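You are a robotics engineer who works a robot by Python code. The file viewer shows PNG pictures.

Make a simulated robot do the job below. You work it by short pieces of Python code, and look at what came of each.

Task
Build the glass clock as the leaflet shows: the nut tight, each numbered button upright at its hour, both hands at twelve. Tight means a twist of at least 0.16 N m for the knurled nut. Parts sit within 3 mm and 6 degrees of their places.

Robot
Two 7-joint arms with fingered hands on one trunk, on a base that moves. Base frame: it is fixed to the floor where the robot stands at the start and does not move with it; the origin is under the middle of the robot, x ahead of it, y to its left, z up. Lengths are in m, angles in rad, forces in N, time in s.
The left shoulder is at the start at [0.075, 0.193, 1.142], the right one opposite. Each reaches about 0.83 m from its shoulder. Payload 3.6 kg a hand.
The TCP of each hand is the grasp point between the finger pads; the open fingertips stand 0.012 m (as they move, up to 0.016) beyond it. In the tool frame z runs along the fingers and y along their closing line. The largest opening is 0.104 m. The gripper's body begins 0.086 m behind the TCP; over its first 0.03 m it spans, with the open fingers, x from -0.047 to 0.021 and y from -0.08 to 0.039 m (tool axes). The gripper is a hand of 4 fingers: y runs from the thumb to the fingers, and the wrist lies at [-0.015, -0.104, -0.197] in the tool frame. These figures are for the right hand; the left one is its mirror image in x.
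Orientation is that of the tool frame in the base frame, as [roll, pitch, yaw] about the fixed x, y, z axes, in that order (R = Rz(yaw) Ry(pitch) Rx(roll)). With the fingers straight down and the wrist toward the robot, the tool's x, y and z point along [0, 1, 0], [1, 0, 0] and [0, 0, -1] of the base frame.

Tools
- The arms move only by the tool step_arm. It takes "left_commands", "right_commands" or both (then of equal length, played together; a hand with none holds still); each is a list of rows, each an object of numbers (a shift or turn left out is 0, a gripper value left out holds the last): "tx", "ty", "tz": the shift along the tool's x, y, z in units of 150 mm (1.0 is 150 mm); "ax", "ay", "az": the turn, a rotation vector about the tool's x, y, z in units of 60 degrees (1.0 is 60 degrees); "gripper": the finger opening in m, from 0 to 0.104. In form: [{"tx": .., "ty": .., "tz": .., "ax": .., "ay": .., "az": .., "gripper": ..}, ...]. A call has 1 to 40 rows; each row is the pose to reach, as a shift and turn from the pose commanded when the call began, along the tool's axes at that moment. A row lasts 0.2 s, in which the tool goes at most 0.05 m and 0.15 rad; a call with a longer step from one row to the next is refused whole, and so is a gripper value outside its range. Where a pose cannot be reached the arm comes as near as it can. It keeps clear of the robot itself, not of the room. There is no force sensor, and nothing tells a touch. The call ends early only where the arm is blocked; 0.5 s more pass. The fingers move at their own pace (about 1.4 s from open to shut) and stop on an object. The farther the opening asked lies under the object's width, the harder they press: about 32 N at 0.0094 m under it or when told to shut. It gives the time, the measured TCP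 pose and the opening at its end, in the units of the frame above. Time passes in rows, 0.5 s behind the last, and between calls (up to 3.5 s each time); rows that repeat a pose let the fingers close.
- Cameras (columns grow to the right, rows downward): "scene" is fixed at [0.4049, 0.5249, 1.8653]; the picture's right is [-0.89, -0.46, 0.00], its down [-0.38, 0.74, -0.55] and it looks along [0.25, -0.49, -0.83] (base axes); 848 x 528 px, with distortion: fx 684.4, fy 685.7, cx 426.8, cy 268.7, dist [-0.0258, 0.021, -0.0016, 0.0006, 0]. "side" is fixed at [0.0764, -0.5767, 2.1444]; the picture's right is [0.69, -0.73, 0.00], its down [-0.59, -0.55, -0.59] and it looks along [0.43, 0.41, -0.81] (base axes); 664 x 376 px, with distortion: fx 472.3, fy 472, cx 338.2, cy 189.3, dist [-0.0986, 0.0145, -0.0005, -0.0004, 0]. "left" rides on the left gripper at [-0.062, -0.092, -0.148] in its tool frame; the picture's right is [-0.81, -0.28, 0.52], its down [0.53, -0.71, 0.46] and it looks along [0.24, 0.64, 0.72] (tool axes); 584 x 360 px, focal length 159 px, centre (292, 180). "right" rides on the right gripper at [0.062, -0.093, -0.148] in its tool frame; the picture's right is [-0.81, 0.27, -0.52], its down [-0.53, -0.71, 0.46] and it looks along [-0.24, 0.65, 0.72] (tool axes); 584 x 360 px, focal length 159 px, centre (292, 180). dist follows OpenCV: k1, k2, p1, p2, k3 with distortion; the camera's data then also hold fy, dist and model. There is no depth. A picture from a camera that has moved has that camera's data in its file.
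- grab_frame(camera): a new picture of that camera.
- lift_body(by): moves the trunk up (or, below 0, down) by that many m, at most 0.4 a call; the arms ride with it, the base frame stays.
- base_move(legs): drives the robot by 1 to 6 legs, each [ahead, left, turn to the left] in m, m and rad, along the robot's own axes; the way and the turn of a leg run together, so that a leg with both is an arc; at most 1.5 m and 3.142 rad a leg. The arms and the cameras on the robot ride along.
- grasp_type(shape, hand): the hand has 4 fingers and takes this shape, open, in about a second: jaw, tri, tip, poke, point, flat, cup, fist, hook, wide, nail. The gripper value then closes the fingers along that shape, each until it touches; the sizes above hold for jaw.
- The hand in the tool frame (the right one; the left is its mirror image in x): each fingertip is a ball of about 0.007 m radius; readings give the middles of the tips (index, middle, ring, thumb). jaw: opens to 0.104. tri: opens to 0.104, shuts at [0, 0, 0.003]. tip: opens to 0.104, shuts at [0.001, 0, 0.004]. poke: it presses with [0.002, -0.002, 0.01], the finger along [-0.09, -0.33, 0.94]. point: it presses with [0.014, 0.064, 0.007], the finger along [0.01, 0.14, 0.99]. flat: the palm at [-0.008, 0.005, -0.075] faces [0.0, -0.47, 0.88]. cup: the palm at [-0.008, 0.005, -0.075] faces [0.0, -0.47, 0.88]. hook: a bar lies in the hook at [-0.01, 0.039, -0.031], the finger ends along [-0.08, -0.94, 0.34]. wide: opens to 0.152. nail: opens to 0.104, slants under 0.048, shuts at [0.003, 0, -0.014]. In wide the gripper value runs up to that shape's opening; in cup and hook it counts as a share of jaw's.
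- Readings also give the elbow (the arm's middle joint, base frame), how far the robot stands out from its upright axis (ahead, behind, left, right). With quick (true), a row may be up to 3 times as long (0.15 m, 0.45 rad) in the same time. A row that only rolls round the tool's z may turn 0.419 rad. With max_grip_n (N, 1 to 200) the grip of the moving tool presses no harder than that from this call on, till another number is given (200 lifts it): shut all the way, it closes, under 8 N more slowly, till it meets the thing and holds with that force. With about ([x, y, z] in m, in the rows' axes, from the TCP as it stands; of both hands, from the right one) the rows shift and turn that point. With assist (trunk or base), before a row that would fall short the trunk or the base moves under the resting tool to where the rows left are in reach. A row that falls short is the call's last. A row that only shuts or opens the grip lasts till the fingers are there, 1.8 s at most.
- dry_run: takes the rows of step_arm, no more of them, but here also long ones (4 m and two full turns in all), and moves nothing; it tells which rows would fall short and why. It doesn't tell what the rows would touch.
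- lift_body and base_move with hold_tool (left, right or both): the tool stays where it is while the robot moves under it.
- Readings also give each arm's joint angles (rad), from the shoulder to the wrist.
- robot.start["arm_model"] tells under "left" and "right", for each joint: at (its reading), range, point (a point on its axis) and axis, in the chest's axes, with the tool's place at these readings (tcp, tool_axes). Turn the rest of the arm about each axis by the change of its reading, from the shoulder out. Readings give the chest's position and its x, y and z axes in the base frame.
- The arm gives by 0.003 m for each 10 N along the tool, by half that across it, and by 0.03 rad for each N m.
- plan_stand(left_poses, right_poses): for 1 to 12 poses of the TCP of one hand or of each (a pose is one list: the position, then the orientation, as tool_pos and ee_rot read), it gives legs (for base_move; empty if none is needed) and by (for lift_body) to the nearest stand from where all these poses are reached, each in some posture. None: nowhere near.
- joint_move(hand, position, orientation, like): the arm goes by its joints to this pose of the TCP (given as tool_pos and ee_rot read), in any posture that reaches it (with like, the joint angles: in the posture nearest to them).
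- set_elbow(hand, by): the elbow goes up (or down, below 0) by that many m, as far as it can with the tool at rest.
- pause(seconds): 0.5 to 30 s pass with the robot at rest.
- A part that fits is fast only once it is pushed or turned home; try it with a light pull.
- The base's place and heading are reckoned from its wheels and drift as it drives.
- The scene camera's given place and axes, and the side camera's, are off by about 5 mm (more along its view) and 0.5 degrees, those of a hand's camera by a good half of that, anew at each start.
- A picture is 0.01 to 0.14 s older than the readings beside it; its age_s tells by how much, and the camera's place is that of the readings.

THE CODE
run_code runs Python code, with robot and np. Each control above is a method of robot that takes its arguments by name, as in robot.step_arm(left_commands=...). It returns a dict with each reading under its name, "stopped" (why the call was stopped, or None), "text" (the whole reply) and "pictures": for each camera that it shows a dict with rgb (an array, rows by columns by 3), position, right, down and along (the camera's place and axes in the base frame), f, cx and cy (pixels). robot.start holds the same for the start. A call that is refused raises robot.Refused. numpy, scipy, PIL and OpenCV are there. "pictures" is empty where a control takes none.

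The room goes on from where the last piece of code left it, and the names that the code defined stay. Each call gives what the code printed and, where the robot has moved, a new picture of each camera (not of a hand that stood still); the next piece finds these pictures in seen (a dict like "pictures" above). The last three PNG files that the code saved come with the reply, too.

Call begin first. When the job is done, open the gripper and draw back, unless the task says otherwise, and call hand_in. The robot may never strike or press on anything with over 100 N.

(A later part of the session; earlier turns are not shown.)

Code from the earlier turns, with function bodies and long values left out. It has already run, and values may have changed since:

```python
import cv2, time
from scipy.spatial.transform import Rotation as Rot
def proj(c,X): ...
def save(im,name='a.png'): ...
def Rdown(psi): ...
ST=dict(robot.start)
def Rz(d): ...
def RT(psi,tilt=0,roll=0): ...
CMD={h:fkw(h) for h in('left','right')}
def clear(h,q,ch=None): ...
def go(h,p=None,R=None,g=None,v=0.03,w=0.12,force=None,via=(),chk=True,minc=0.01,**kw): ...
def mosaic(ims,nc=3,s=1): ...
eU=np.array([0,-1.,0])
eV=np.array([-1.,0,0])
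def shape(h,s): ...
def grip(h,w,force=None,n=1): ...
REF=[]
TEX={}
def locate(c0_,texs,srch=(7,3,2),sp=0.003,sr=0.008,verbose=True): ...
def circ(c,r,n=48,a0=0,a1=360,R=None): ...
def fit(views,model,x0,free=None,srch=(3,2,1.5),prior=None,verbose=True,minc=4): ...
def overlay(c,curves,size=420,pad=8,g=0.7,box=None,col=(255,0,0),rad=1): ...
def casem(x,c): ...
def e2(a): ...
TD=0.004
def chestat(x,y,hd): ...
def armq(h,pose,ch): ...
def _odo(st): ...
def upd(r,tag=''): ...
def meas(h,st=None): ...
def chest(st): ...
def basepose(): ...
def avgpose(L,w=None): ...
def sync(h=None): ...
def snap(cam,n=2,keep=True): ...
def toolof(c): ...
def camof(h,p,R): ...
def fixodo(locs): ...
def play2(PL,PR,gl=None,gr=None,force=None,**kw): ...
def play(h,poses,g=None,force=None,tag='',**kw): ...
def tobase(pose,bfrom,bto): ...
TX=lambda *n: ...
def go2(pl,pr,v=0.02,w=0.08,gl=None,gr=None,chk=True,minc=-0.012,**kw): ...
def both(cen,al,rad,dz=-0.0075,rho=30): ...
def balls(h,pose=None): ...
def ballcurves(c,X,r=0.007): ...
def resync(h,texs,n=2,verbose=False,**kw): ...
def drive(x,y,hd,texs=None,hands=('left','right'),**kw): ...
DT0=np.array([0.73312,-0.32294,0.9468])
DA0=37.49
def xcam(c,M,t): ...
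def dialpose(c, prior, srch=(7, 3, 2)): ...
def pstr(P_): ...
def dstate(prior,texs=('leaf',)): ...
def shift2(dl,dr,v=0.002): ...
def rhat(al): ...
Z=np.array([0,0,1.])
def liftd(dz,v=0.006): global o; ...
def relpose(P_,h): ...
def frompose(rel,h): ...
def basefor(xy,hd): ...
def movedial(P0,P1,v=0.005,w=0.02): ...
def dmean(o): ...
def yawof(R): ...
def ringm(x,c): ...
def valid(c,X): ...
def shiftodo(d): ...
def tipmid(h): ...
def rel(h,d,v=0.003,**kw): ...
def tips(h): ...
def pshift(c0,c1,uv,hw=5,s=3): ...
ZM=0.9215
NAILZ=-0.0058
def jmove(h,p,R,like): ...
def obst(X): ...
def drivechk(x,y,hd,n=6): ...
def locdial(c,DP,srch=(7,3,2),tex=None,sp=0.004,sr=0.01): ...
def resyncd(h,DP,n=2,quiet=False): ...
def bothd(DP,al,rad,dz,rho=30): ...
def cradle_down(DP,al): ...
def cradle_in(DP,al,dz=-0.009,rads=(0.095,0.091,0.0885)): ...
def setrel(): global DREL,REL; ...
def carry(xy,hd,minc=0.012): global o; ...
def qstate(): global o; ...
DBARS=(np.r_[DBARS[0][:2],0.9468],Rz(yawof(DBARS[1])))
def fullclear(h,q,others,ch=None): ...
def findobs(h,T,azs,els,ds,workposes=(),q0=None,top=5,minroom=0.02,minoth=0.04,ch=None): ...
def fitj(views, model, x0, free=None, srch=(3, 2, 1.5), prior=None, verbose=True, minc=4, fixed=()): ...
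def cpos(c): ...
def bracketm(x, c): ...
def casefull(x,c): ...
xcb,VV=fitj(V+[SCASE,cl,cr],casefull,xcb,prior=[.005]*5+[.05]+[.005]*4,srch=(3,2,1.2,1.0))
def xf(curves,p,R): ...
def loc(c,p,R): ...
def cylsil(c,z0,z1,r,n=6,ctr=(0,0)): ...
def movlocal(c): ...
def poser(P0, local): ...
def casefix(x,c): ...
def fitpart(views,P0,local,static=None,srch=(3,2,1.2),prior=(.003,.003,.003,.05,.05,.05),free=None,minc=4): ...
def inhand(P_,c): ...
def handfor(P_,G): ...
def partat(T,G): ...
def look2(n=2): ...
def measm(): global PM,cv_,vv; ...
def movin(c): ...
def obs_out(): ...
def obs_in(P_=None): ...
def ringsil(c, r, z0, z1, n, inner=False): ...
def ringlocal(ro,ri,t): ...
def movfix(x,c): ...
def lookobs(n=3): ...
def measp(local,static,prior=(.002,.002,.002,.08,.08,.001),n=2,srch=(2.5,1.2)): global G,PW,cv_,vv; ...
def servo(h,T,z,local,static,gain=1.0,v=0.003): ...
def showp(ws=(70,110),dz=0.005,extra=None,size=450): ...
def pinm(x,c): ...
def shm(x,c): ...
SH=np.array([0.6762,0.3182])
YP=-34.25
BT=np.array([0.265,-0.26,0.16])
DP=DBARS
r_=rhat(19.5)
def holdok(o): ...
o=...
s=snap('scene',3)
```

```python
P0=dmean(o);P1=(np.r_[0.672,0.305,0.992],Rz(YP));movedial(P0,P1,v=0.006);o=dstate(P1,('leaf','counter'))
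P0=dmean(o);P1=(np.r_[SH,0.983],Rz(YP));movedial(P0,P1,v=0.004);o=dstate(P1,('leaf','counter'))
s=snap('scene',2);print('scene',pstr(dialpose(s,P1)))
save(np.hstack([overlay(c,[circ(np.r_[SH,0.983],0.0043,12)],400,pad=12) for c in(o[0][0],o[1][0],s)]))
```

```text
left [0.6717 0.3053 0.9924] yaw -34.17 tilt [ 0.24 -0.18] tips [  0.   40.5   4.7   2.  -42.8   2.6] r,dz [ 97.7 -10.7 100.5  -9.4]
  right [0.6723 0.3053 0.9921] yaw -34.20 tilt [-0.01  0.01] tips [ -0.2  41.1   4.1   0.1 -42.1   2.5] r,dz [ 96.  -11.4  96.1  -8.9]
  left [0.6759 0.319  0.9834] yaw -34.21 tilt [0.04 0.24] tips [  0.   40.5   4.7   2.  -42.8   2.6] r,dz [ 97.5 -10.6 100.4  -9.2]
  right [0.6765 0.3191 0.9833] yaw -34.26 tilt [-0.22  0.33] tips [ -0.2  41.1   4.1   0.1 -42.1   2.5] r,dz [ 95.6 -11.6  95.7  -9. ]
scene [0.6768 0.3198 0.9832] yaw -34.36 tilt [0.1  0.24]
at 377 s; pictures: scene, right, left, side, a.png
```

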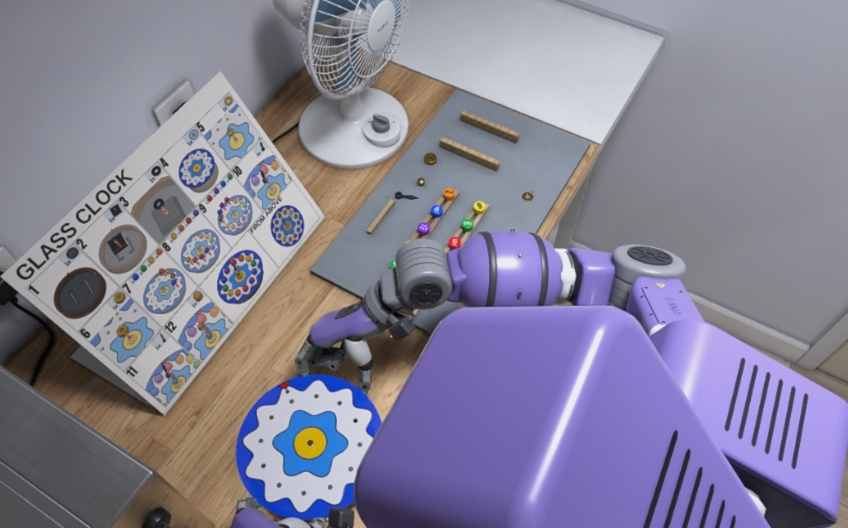

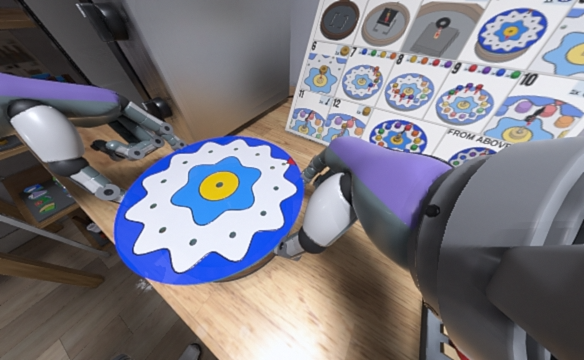

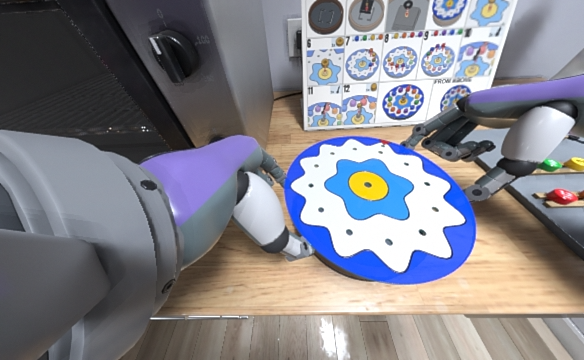

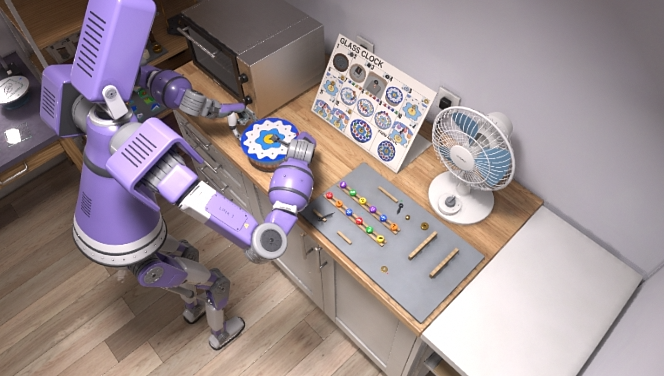

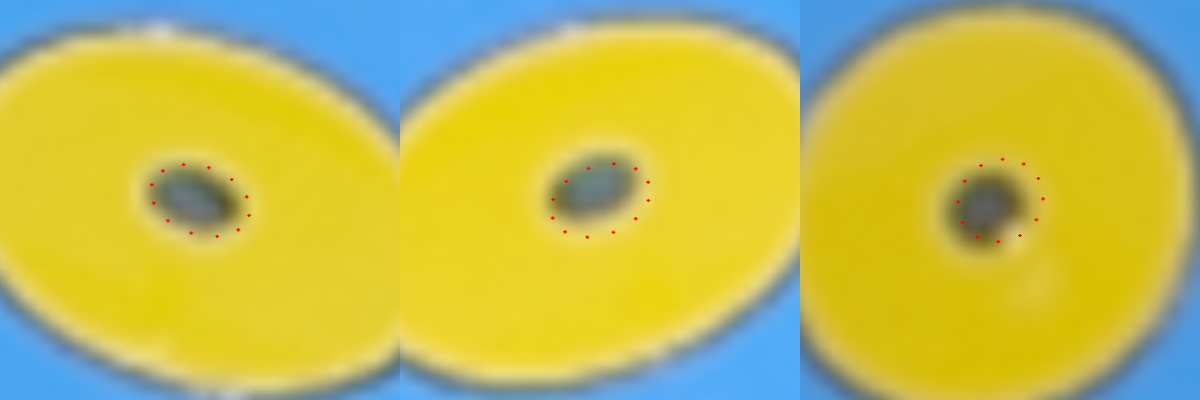

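```python
def dservo(z,gain=0.6,v=0.002,T=None):
    global o
    P0=dmean(o);T=SH if T is None else T;y0=yawof(P0[1])
    Rt=Rot.from_rotvec(gain*Rot.from_matrix(Rz(YP)@P0[1].T).as_rotvec()).as_matrix()@P0[1]
    P1=(np.r_[P0[0][:2]+gain*(T-P0[0][:2]),z],Rt);movedial(P0,P1,v=v);o=dstate(P1,('leaf','counter'))
dservo(0.976);dservo(0.969);dservo(0.962)
def shaftfit(cs,x0=None):
    m=lambda x,c:cylsil(c,0.9635,0.970,0.0019,6,ctr=x[:2])
    x=fit(cs,m,SH,srch=(2,1.2),prior=[.002]*2);return x,m
cs=[locdial(snap(h,4),dmean(o)) for h in('left','right')];x,m=shaftfit(cs);print('shaft - hole',(x-dmean(o)[0][:2])*1e3)
save(np.hstack([overlay(c,m(x,c)+[circ(dmean(o)[0],0.0043,12)],400,pad=10) for c in cs]))
```

```text
left [0.6757 0.3176 0.9763] yaw -34.23 tilt [0.09 0.1 ] tips [  0.   40.5   4.7   2.  -42.8   2.6] r,dz [ 97.8 -10.6 100.5  -9.3]
  right [0.6764 0.3177 0.9763] yaw -34.22 tilt [-0.18  0.15] tips [ -0.2  41.1   4.1   0.1 -42.1   2.5] r,dz [ 95.9 -11.3  96.1  -8.8]
  left [0.6755 0.3178 0.9693] yaw -34.22 tilt [ 0.05 -0.2 ] tips [  0.   40.5   4.7   2.  -42.8   2.6] r,dz [ 97.7 -10.6 100.5  -9.1]
  right [0.676  0.3178 0.9693] yaw -34.16 tilt [-0.15 -0.09] tips [ -0.2  41.1   4.1   0.1 -42.1   2.5] r,dz [ 95.9 -11.5  96.   -8.9]
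  left [0.676  0.3183 0.9613] yaw -34.35 tilt [ 0.01 -0.16] tips [  0.   40.5   4.7   2.  -42.8   2.6] r,dz [ 97.5 -10.8 100.   -9.2]
  right [0.6767 0.3184 0.9612] yaw -34.35 tilt [-0.11 -0.04] tips [ -0.2  41.1   4.1   0.1 -42.1   2.5] r,dz [ 95.5 -11.4  96.   -8.9]
fit [0.67617, 0.31788] sd(mm) [0.13 0.15] res 0.18 n 24
shaft - hole [-0.2033 -0.4703]
at 380 s; pictures: scene, right, left, side, a.png
```

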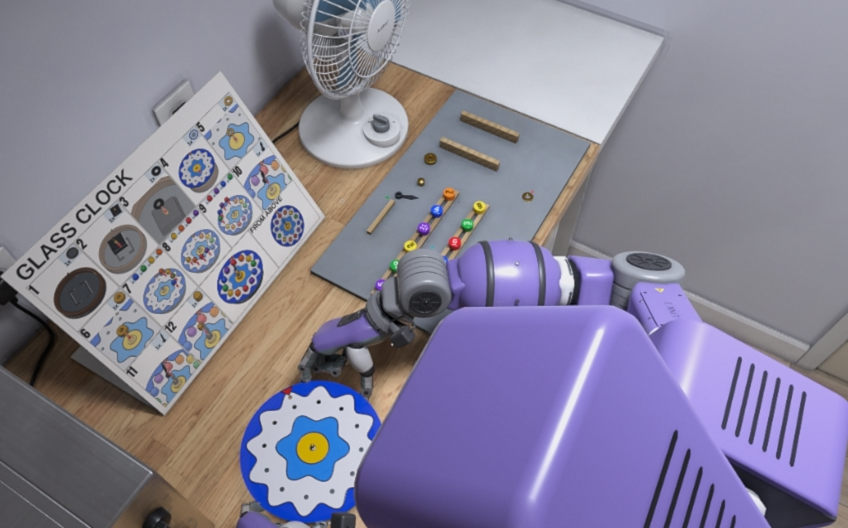

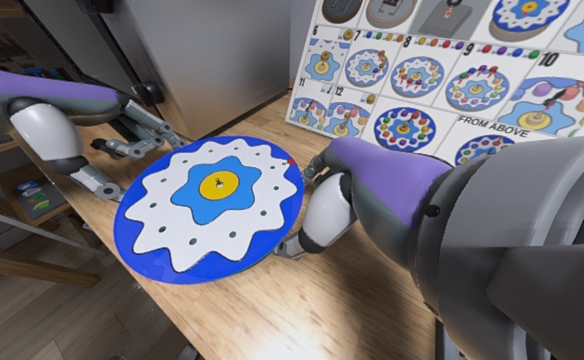

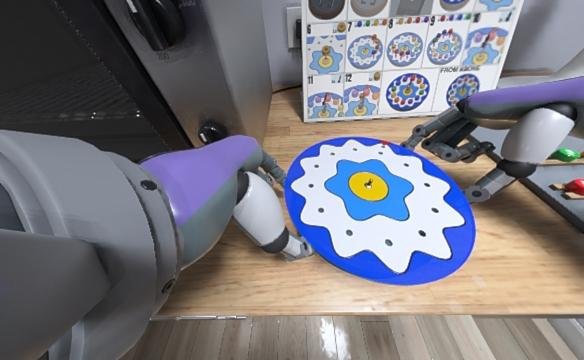

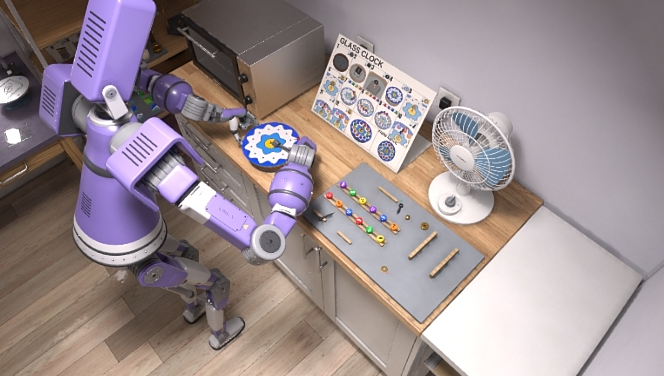

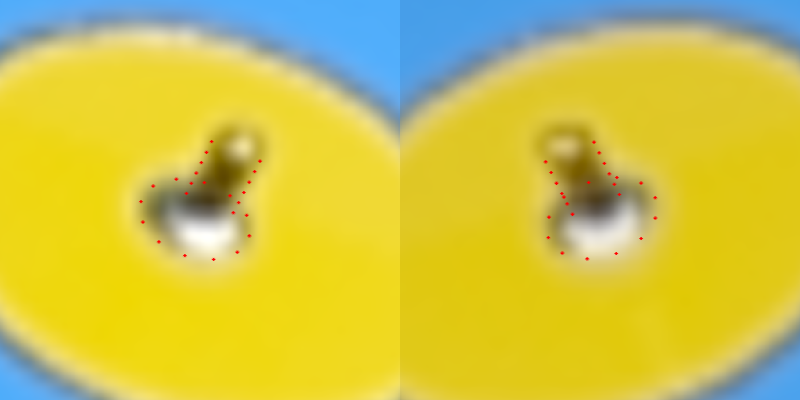

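```python
SH=np.array([0.6762,0.3180])
for z in(0.959,0.957,0.955,0.953,0.951,0.949):
    dservo(z,0.5,0.001)
    P0=dmean(o)
    if P0[0][2]>z+0.0015 or np.degrees(np.linalg.norm(P0[1][:2,2]))>1.0: print('hang');break
```

```text
left [0.6762 0.3179 0.9591] yaw -34.24 tilt [-0.07  0.07] tips [  0.   40.5   4.7   2.  -42.8   2.6] r,dz [ 97.5 -10.8 100.2  -9.2]
  right [0.6769 0.3181 0.9593] yaw -34.25 tilt [-0.21  0.16] tips [ -0.2  41.1   4.1   0.1 -42.1   2.5] r,dz [ 95.6 -11.4  95.8  -8.9]
  left [0.6758 0.3178 0.9576] yaw -34.22 tilt [-0.03 -0.03] tips [  0.   40.5   4.7   2.  -42.8   2.6] r,dz [ 97.5 -10.8 100.1  -9.3]
  right [0.6764 0.3178 0.9575] yaw -34.20 tilt [-0.23  0.07] tips [ -0.2  41.1   4.1   0.1 -42.1   2.5] r,dz [ 95.6 -11.5  95.7  -8.9]
  left [0.6759 0.3181 0.9548] yaw -34.39 tilt [-0.03 -0.11] tips [  0.   40.5   4.7   2.  -42.8   2.6] r,dz [ 97.7 -10.9 100.1  -9.3]
  right [0.6765 0.318  0.9545] yaw -34.36 tilt [-0.22  0.08] tips [ -0.2  41.1   4.1   0.1 -42.1   2.5] r,dz [ 95.6 -11.6  96.   -9. ]
  left [0.6753 0.3179 0.9533] yaw -34.26 tilt [-0.01 -0.14] tips [  0.   40.5   4.7   2.  -42.8   2.6] r,dz [ 97.6 -10.8 100.2  -9.3]
  right [0.6761 0.3179 0.9528] yaw -34.22 tilt [-0.27 -0.01] tips [ -0.2  41.1   4.1   0.1 -42.1   2.5] r,dz [ 95.7 -11.5  95.9  -8.9]
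  left [0.676  0.3186 0.9513] yaw -33.97 tilt [-0.09 -0.42] tips [  0.4  41.6   4.    2.  -42.8   2.6] r,dz [ 98.4 -10.5 100.3  -9.2]
  right [0.6766 0.3186 0.9511] yaw -33.99 tilt [-0.33 -0.28] tips [ -0.2  41.1   4.1  -2.2 -42.4   2.5] r,dz [ 95.7 -11.8  97.4 -10.2]
  left [0.6761 0.3177 0.9491] yaw -34.30 tilt [ 0.2  -0.25] tips [  0.4  41.6   4.    2.  -42.8   2.6] r,dz [ 98.5 -10.7  99.8  -9.3]
  right [0.6768 0.318  0.9491] yaw -34.33 tilt [ 0.1  -0.17] tips [ -0.2  41.1   4.1  -2.2 -42.4   2.5] r,dz [ 95.5 -11.7  97.7  -9.9]
at 386 s; pictures: scene, right, left, side
```

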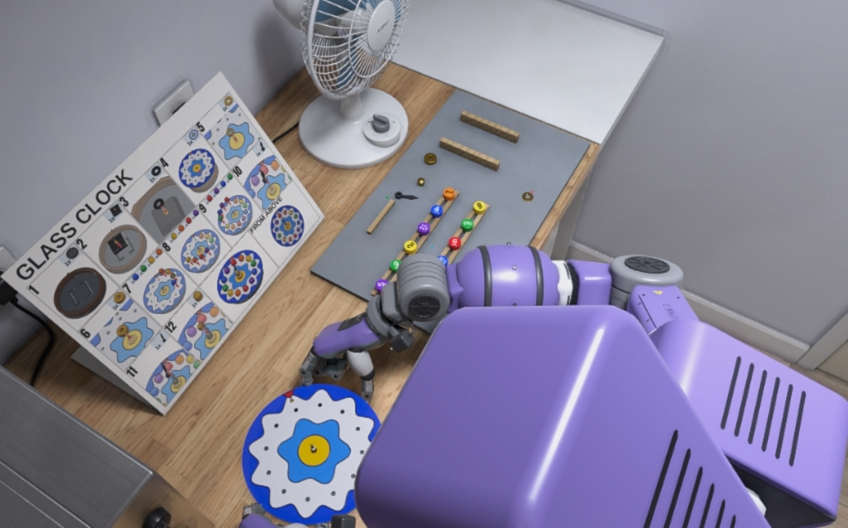

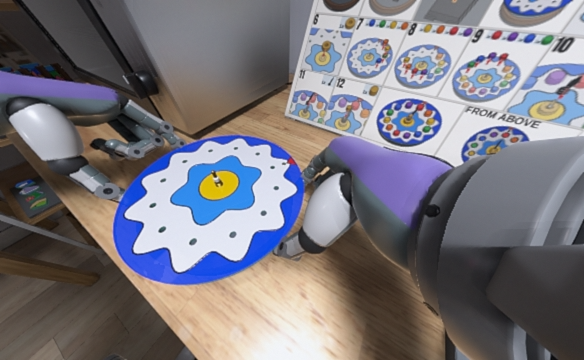

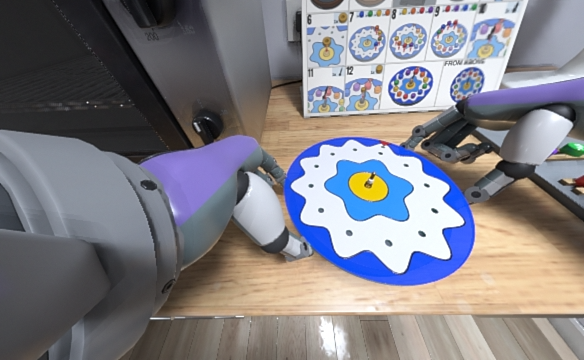

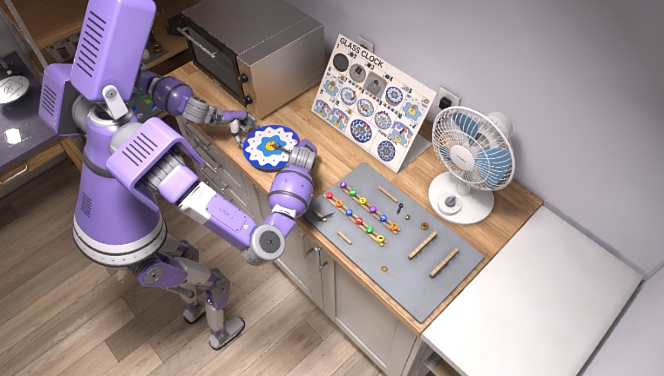

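```python
r_=rhat(13.3)
def q2():
    global o
    o=dstate(dmean(o),('leaf','counter'))
shift2(-0.003*Z,-0.003*Z,0.001);shift2(-0.003*Z+0.0005*r_,-0.003*Z-0.0005*r_,0.001);q2()
shift2(0.003*r_-0.0005*Z,-0.003*r_-0.0005*Z,0.0007);q2()
shift2(0.010*r_,-0.013*r_,0.002);q2()
```

```text
left [0.676  0.3184 0.9441] yaw -34.56 tilt [ 0.31 -0.22] tips [ -0.3  41.1   4.3   2.  -42.8   2.6] r,dz [ 98.  -11.2  99.9 -10. ]
  right [0.6767 0.3183 0.9437] yaw -34.52 tilt [ 0.06 -0.14] tips [ -0.2  41.1   4.1  -0.8 -42.4   3.4] r,dz [ 95.8 -12.1  97.1 -10.5]
  left [0.676  0.3184 0.9443] yaw -34.35 tilt [ 0.22 -0.13] tips [  0.2  41.9   3.9  -0.2 -42.5   2.5] r,dz [101.3 -12.1 101.2  -9.6]
  right [0.6768 0.3184 0.9437] yaw -34.44 tilt [-0.07 -0.03] tips [ -0.2  41.1   4.1  -0.1 -42.8   3.1] r,dz [ 97.7 -12.6  98.9 -10.2]
  left [0.6761 0.3185 0.944 ] yaw -34.37 tilt [ 0.15 -0.18] tips [  0.2  41.9   3.9  -0.2 -42.5   2.5] r,dz [109.6 -12.2 109.3  -9.6]
  right [0.6771 0.3185 0.9433] yaw -34.40 tilt [-0.11 -0.04] tips [ -1.2  41.7   4.6  -0.1 -42.8   3.1] r,dz [110.3 -14.6 110.3 -11.2]
at 391 s; pictures: scene, right, left, side
```

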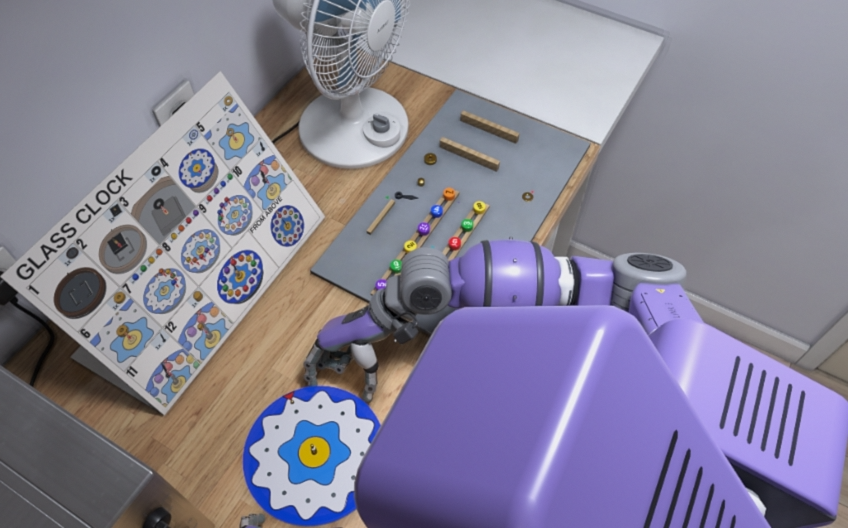

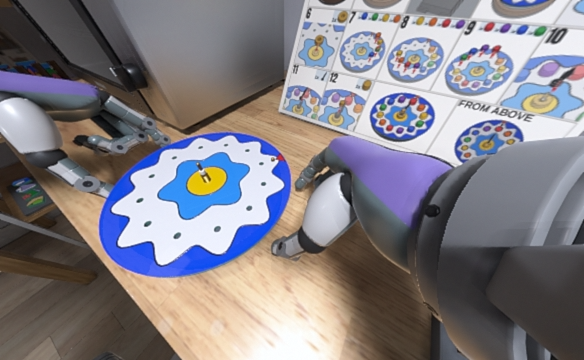

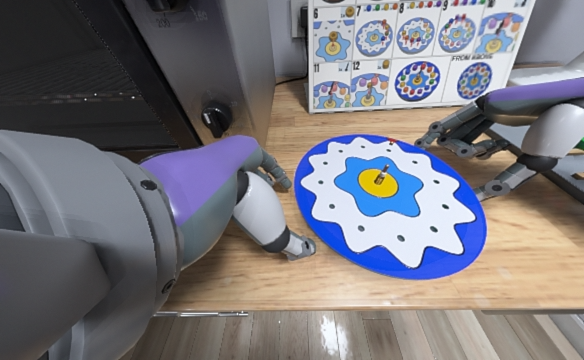

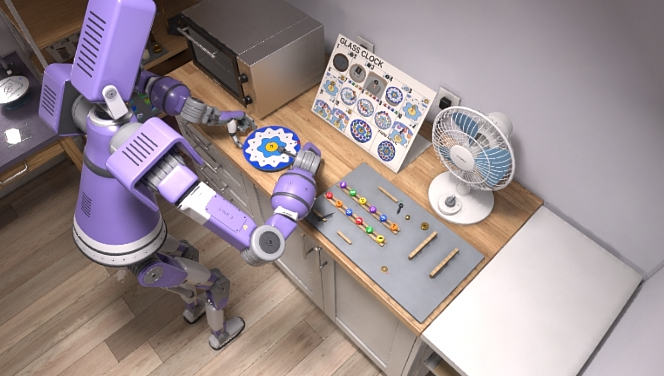

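```python
DP=(np.array([0.6765,0.3184,0.9437]),Rz(-34.4))
shift2(0.03*Z+[-0.005,0,0],0.03*Z,0.006);shift2(0.09*Z+[-0.03,-0.03,0],0.09*Z+[-0.03,0,0],0.02)
o=dstate(DP,('leaf','counter'))
go('left',[0.66,0.36,1.12],RT(5,0),minc=0.0);shape('right','fist');go('right',[0.66,0.08,1.12],RT(10,15))
print(drivechk(0.17,-0.12,0));drive(0.19,0.1,0.0,texs=TX('leaf'));drive(0.15,-0.14,0.0,texs=TX('leaf'))
s=snap('scene',3)
xb_=fit([REF[0]],ringm,[0.600,-0.249,0.9225,0.011,0.0045],free=[0,1,3,4])
shape('left','nail');go('right',[0.62,-0.52,1.10],RT(-5,15))
R_=RT(-10);off=R_@[-0.0025,-0.0005,0]
go('left',xb_[:3]-off+[0.015,0.015,0.05],R_,g=0.032,minc=0)
c=snap('left',3);xw=fit([c],ringm,xb_,free=[0,1,3,4],srch=(5,3,1.5))
save(np.hstack([overlay(c,ringm(xw,c),400,pad=20),overlay(REF[0],ringm(xb_,c),400,pad=20)]))
```

```text
left [0.6762 0.3186 0.9442] yaw -34.46 tilt [0.13 0.25] tips [  0.2  41.9   3.9  -0.2 -42.5   2.5] r,dz [ 80.3 108.7 115.7 111.2]
  right [0.6771 0.3187 0.9433] yaw -34.56 tilt [-0.18  0.15] tips [ -1.2  41.7   4.6  -0.1 -42.8   3.1] r,dz [ 97.9 106.6 120.1 110. ]
(0.067, 'oven/fing')
odo fix [[-1.9, -4.4, -0.8], [-1.7, -5.5, 0.5]] [-0.31 -0.02]
base [ 0.19    0.0966 -0.0017]
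odo fix [[0.9, -3.1, 0.7]] [0.08]
base [ 0.1491 -0.1417  0.0017]
fit [0.60017, -0.25054, 0.9225, 0.0098, 0.00395] sd(mm) [0.15 0.2  0.14 0.22] res 0.12 n 36
fit [0.60105, -0.24884, 0.9225, 0.00986, 0.00469] sd(mm) [0.18 0.16 0.14 0.22] res 0.19 n 35
at 410 s; pictures: scene, right, left, side, a.png
```

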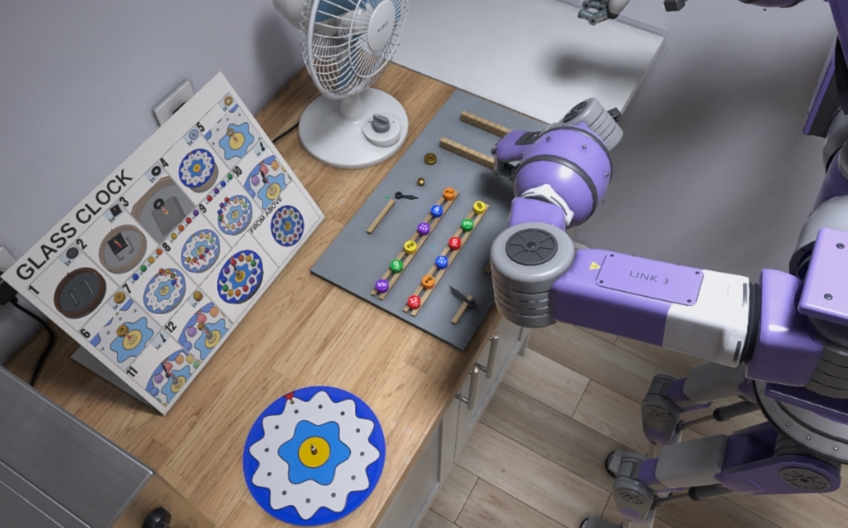

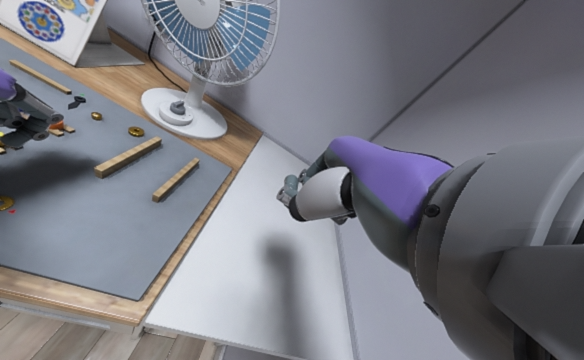

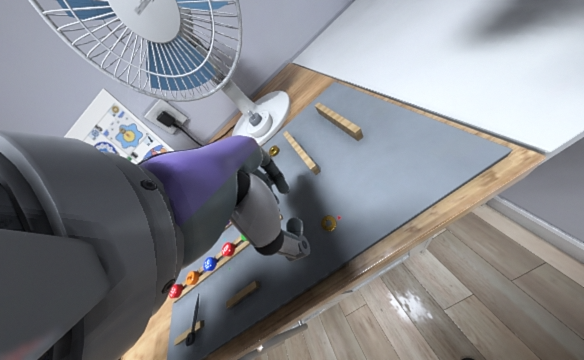

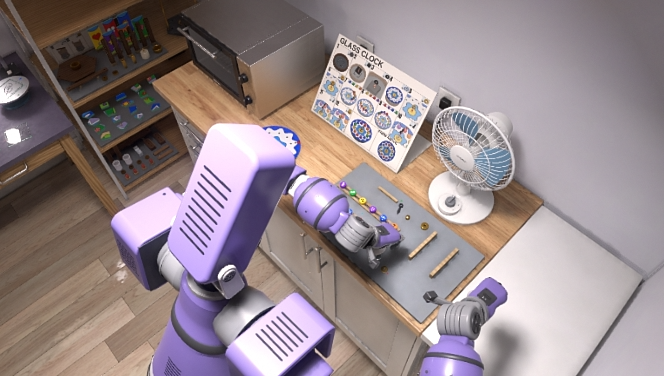

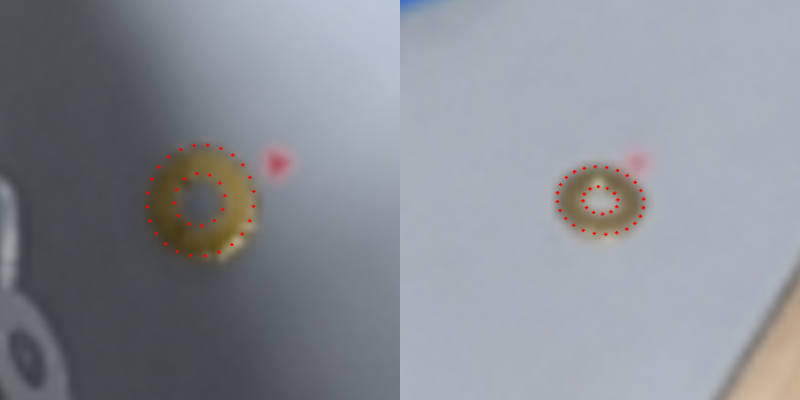

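```python
yel=lambda im:(im[...,0]+im[...,1])/2-im[...,2]
def ringy(x,c): return [(*cu,yel) for cu in ringm(x,c)]
def nailpick(xw,R_,model,zs=ZM,w=0.03,offt=(-0.0025,-0.0005),press=0.002,force=5):
    off=R_@np.r_[offt,0];zc=zs+NAILZ-0.0005
    CMD['left']=snap('left',1)['tool']
    go('left',np.r_[xw[:2],zc+0.02]-off,R_,v=0.015,g=w,chk=False)
    go('left',np.r_[xw[:2],zc+0.005]-off,R_,v=0.004,chk=False)
    c=snap('left',2);x=fit([c],model,xw,free=[0,1]);p,R=c['tool'];e=x[:2]-(p+R@np.r_[offt,0])[:2];print('err',e*1e3,p)
    go('left',CMD['left'][0]+np.r_[0.8*e,zc-press-(p[2]+CMD['left'][0][2])/2],None,v=0.002,chk=False)
    c=snap('left',2);x=fit([c],model,x,free=[0,1]);p,R=c['tool'];print('in tool',R.T@(x[:3]-p),p,CMD['left'][0])
    return c,x
c,x=nailpick(xw,R_,ringy);ca=c
grip('left',0.0,force=5);upd(robot.pause(seconds=0.5));print(ST['left_grip_width'],tips('left'));cb_=snap('left',2)
rel('left',[0,0,0.016],v=0.004);print(ST['left_grip_width'],tips('left'))
c=snap('left',2);save(np.hstack([overlay(k,[],350,box=[292,208,60],g=0.6) for k in(ca,cb_,c)]))
```

```text
fit [0.60048, -0.24829, 0.9225, 0.00986, 0.00469] sd(mm) [0.2  0.18] res 0.21 n 28
err [-0.9179  2.285 ] [ 0.6023 -0.2482  0.9209]
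fit [0.60062, -0.24923, 0.9225, 0.00986, 0.00469] sd(mm) [0.24 0.22] res 0.29 n 34
in tool [-0.002  -0.0005 -0.0082] [ 0.6015 -0.2473  0.9142] [ 0.6012 -0.2446  0.9129]
0.0151 [ -3.2  14.  -14.9  -2.8 -16.1 -14.8]
0.0143 [ -3.2  14.6 -14.4  -2.8 -16.1 -14.8]
at 416 s; pictures: scene, left, side, a.png
```

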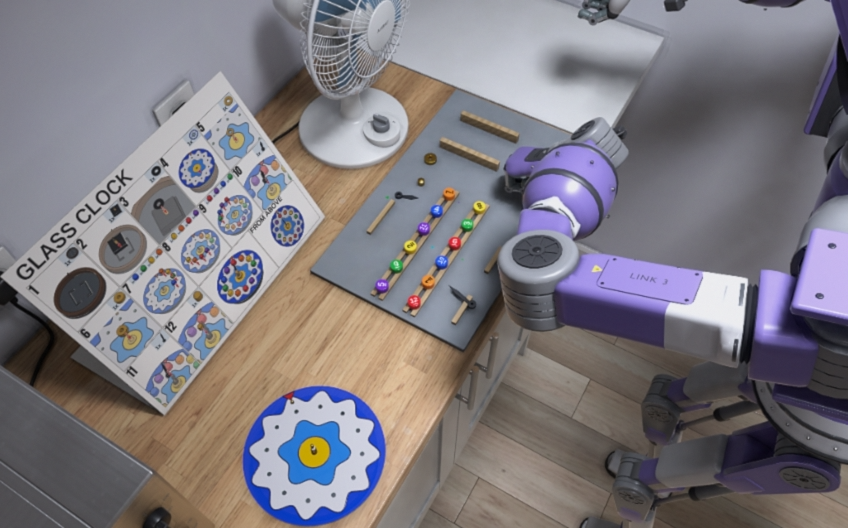

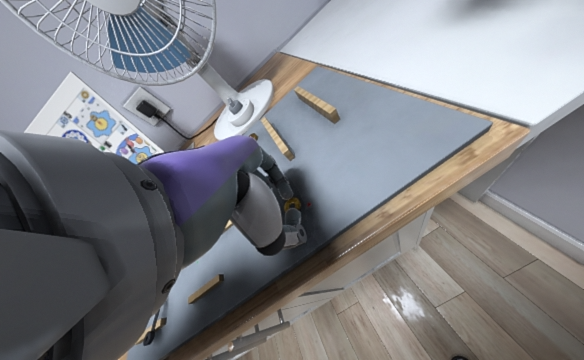

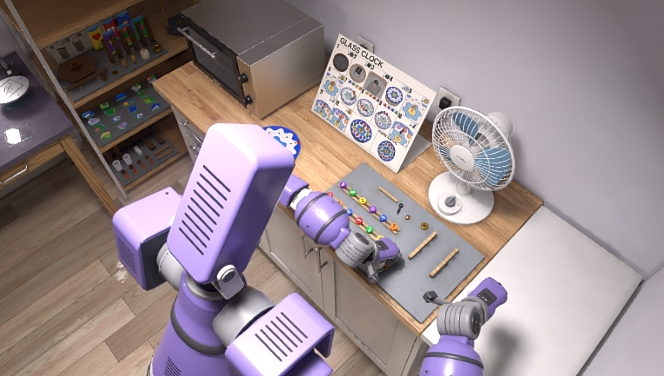

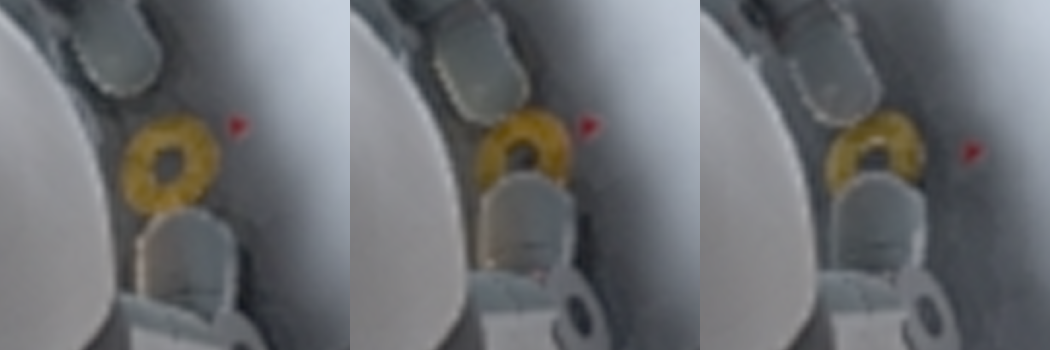

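```python
rel('left',[0,0,0.03],v=0.008);go('left',[0.62,-0.1,1.03],RT(-15),v=0.02,minc=0)
go('right',[0.61,-0.41,1.12],RT(10,15))
print(drivechk(0.22,0.10,0));drive(0.22,0.10,0.0,texs=TX('leaf'));print(ST['left_grip_width'])
TD0=TEX['dial'];TDM=dict(TD0);TDM['M']=TD0['M'].copy()
def maskdial(r,ang,rad):
    X=DT0+r*e2(np.radians(DA0+ang))-TDM['o'];nh,nw=TDM['M'].shape
    cv2.circle(TDM['M'],(int(round(X@eU/TDM['res']+(nw-1)/2)),int(round(X@eV/TDM['res']+(nh-1)/2))),int(rad/TDM['res']),0,-1)
maskdial(0,0,0.012);maskdial(0.082,0,0.004)
def lookd(h,n=2,srch=(6,3,2)): return locdial(snap(h,n),DP,tex=TDM,srch=srch,sp=0.003,sr=0.006)
G=(np.array([-0.003,-0.0008,-0.0078]),Rdown(0).T)
go('left',*handfor((np.r_[SH,0.986],Rz(-15)),G),via=[([0.68,0.25,1.02],None)],v=0.02,chk=False)
obs_in()
cl,cr=lookd('left',3),lookd('right',3);print([(np.sqrt(np.diag(c['cov']))*1e3).round(2) for c in(cl,cr)])
def shm2(x,c): return cylsil(c,0.946,0.9525,0.004,5,ctr=x[:2])+cylsil(c,0.9635,0.970,0.0019,5,ctr=x[:2])
xs=fit([cl,cr],shm2,SH,srch=(2,1.2),prior=[.001]*2)
BL=ringlocal(0.01,0.0045,0.0015)
PW,vv,cv_=fitpart([cl,cr],partat(toolof(cl),G),BL,None,prior=(.003,.003,.003,.15,.15,.001));G=inhand(PW,vv[0]);print(G[0])
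showp((70,110),0.012,lambda x,c:shm2(xs,c))
```

```text
(0.087, 'mat/fing')
odo fix [[2.0, 2.9, -1.3], [1.5, 3.1, -0.3]] [-0.31 -0.04]
base [ 0.2185  0.1003 -0.0034]
0.0142
[array([0.93, 0.92, 0.39, 4.06, 4.57, 3.25]), array([0.23, 0.35, 0.25, 1.69, 1.41, 1.2 ])]
fit [0.67629, 0.31832] sd(mm) [0.1  0.22] res 0.31 n 37
part [0.6765 0.3148 0.9864] yaw -15.42 tilt [4.17 5.71] sd [ 0.16  0.28  0.21 16.01 18.57  1.  ] res 0.26
[-0.0051 -0.0004 -0.0074]
at 431 s; pictures: scene, right, left, side, a.png
```

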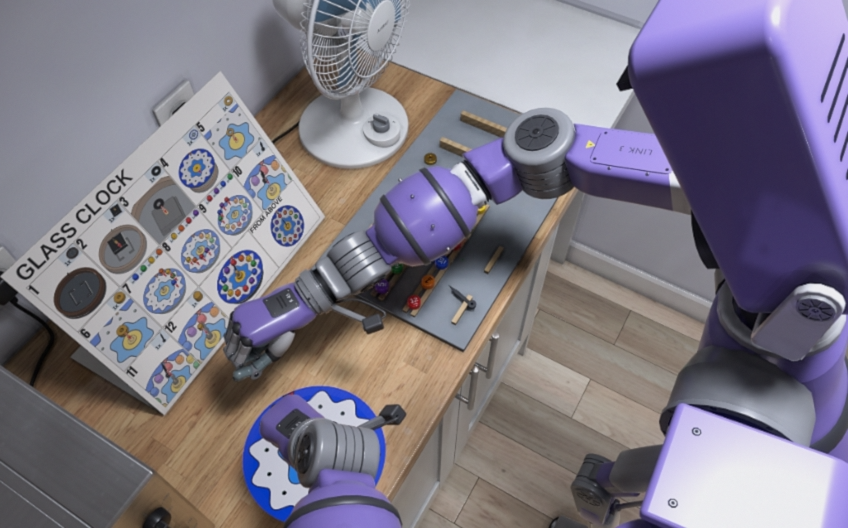

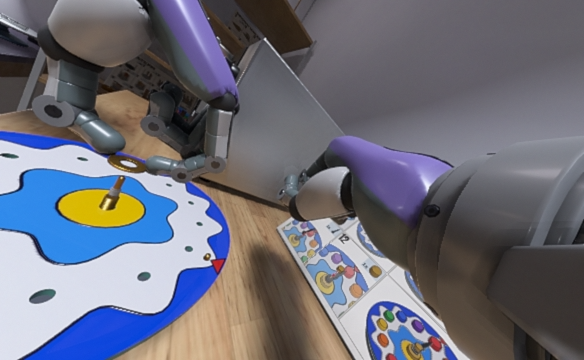

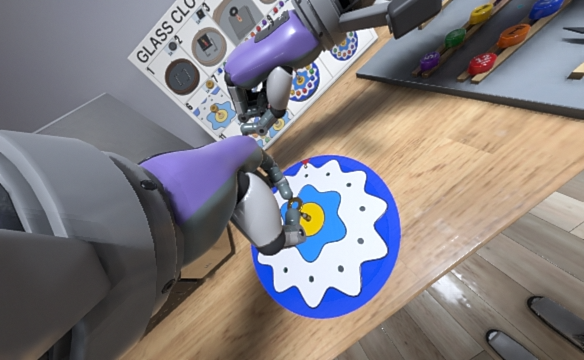

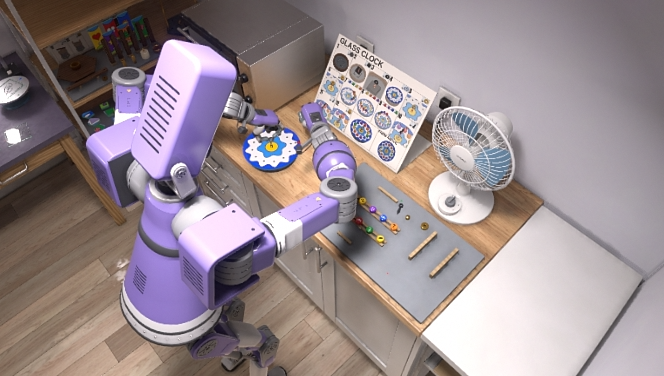

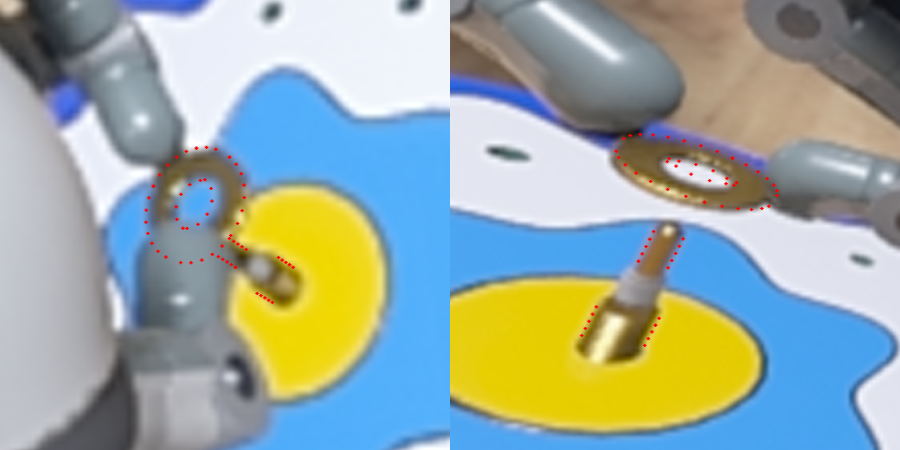

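```python
def dialtex():
    M=DP[1]@Rz(-DA0);t=dict(TDM);t['o']=DP[0]+M@(TDM['o']-DT0);t['u']=M@TDM['u'];t['v']=M@TDM['v'];return t
def lookw(h,n=2,srch=(6,3,2)): return locate(snap(h,n),[dialtex(),TEX['leaf'],TEX['counter']],srch=srch,sp=0.002,sr=0.005,verbose=False)
def look2(n=2): return lookw('left',n),lookw('right',n)
def shfix(x,c): return shm2(SH,c)
cl,cr=look2(3);print([(np.sqrt(np.diag(c['cov']))*1e3).round(2) for c in(cl,cr)]);xs=fit([cl,cr],shm2,SH,srch=(2,1.2),prior=[.001]*2)
BL=ringlocal(0.0097,0.0045,0.001)
measp(BL,None,prior=(.003,.003,.003,.2,.2,.001),n=3);measp(BL,None,prior=(.003,.003,.003,.2,.2,.001),n=3);print(G[0])
for z,g in((0.981,0.9),(0.977,0.6)): servo('left',SH,z,BL,None,gain=g)
showp((60,90),0.008,shfix)
```

```text
[array([0.17, 0.2 , 0.16, 0.68, 0.53, 0.3 ]), array([0.21, 0.18, 0.12, 1.1 , 1.  , 0.36])]
fit [0.6764, 0.31851] sd(mm) [0.1  0.24] res 0.33 n 36
part [0.6761 0.3143 0.9854] yaw -15.26 tilt [ 1.53 -0.54] sd [ 0.09  0.14  0.11 10.41 12.73  1.  ] res 0.14
part [0.6761 0.3143 0.9853] yaw -15.23 tilt [ 0.49 -1.63] sd [ 0.09  0.14  0.11  8.29 11.16  1.  ] res 0.15
[-0.0059 -0.0005 -0.0071]
part [0.6759 0.3167 0.9817] yaw -15.23 tilt [ 0.13 -2.21] sd [ 0.08  0.14  0.1   7.24 10.06  1.  ] res 0.12
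part [0.6765 0.3183 0.9769] yaw -15.18 tilt [ 0.24 -2.94] sd [ 0.1   0.15  0.12 10.14 12.73  1.  ] res 0.17
at 433 s; pictures: scene, left, side, a.png
```

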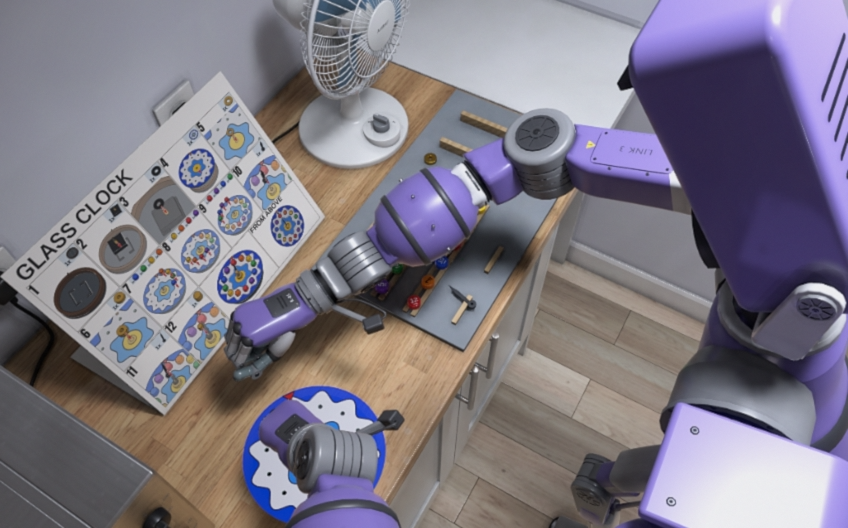

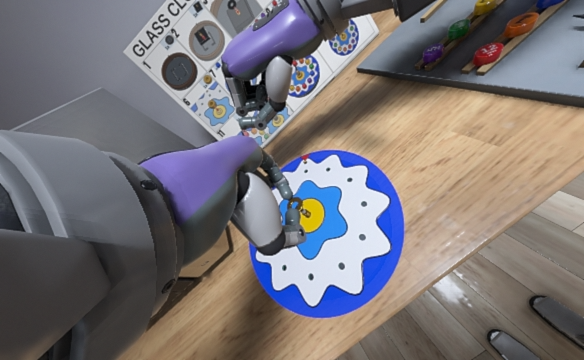

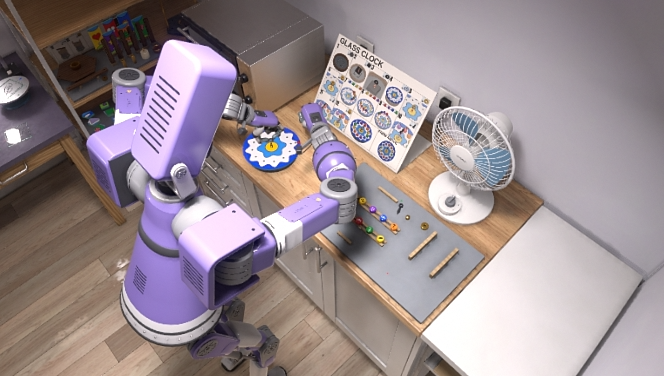

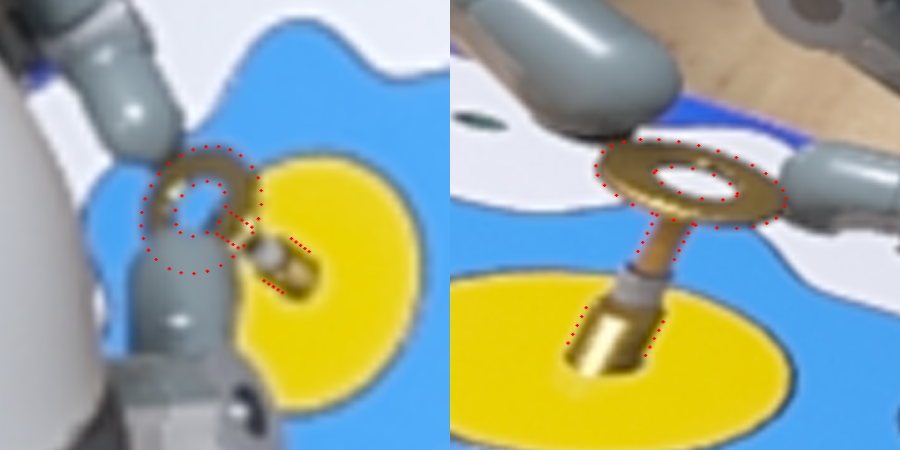

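```python
SH=np.array([0.6763,0.3183])
ok=True
for z in(0.968,0.961,0.9575,0.9545,0.951):
    servo('left',SH,z,BL,None,gain=0.4,v=0.002)
    if abs(PW[0][2]-z)>0.002 or np.linalg.norm(PW[1][:2,2])>0.3 or np.linalg.norm(PW[0][:2]-SH)>0.002: ok=False;break
showp((60,90),0.0,shfix);print(ok,ST['left_grip_width'])
if ok:
    rel('left',[0,0,0.9437+NAILZ+0.0003-toolof(vv[0])[0][2]],v=0.0015);measp(BL,None)
    grip('left',0.03);rel('left',[0,0,0.045],v=0.006);go('left',[0.70,0.33,1.03],RT(-30),chk=False)
    cl,cr=look2(3);PW,vv,cv_=fitpart([cl,cr],(np.r_[SH,0.9447],np.eye(3)),lambda c:BL(c)[:1],None,prior=(.002,.002,.002,.08,.08,.001))
    save(mosaic([overlay(c,k,450,box=[*proj(c,PW[0])[0],w_]) for c,k,w_ in zip(vv,cv_,(45,90))],2),'b.png')
```

```text
part [0.6758 0.3177 0.9677] yaw -15.22 tilt [ 0.47 -2.76] sd [ 0.09  0.14  0.12  9.48 12.55  1.  ] res 0.16
part [0.6755 0.3174 0.961 ] yaw -15.25 tilt [ 1.14 -2.53] sd [ 0.12  0.2   0.19 17.85 20.93  1.  ] res 0.25
part [0.6763 0.3178 0.9577] yaw -15.19 tilt [ 0.57 -2.95] sd [ 0.1   0.14  0.14 11.72 12.71  1.  ] res 0.16
part [0.6762 0.3179 0.9545] yaw -15.25 tilt [ 0.14 -3.26] sd [ 0.13  0.18  0.18 15.85 18.99  1.  ] res 0.23
part [0.676  0.3188 0.9508] yaw -15.23 tilt [-0.63 -2.28] sd [ 0.15  0.25  0.25 23.81 25.89  1.  ] res 0.31
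True 0.0137
part [0.6759 0.3187 0.9456] yaw -15.21 tilt [-0.51 -3.42] sd [ 0.14  0.18  0.2  15.35 17.07  1.  ] res 0.2
part [0.6757 0.3184 0.9451] yaw -0.00 tilt [-0.14 -2.52] sd [ 0.08  0.15  0.14 10.6  12.92  1.  ] res 0.12
at 443 s; pictures: scene, left, side, a.png, b.png
```

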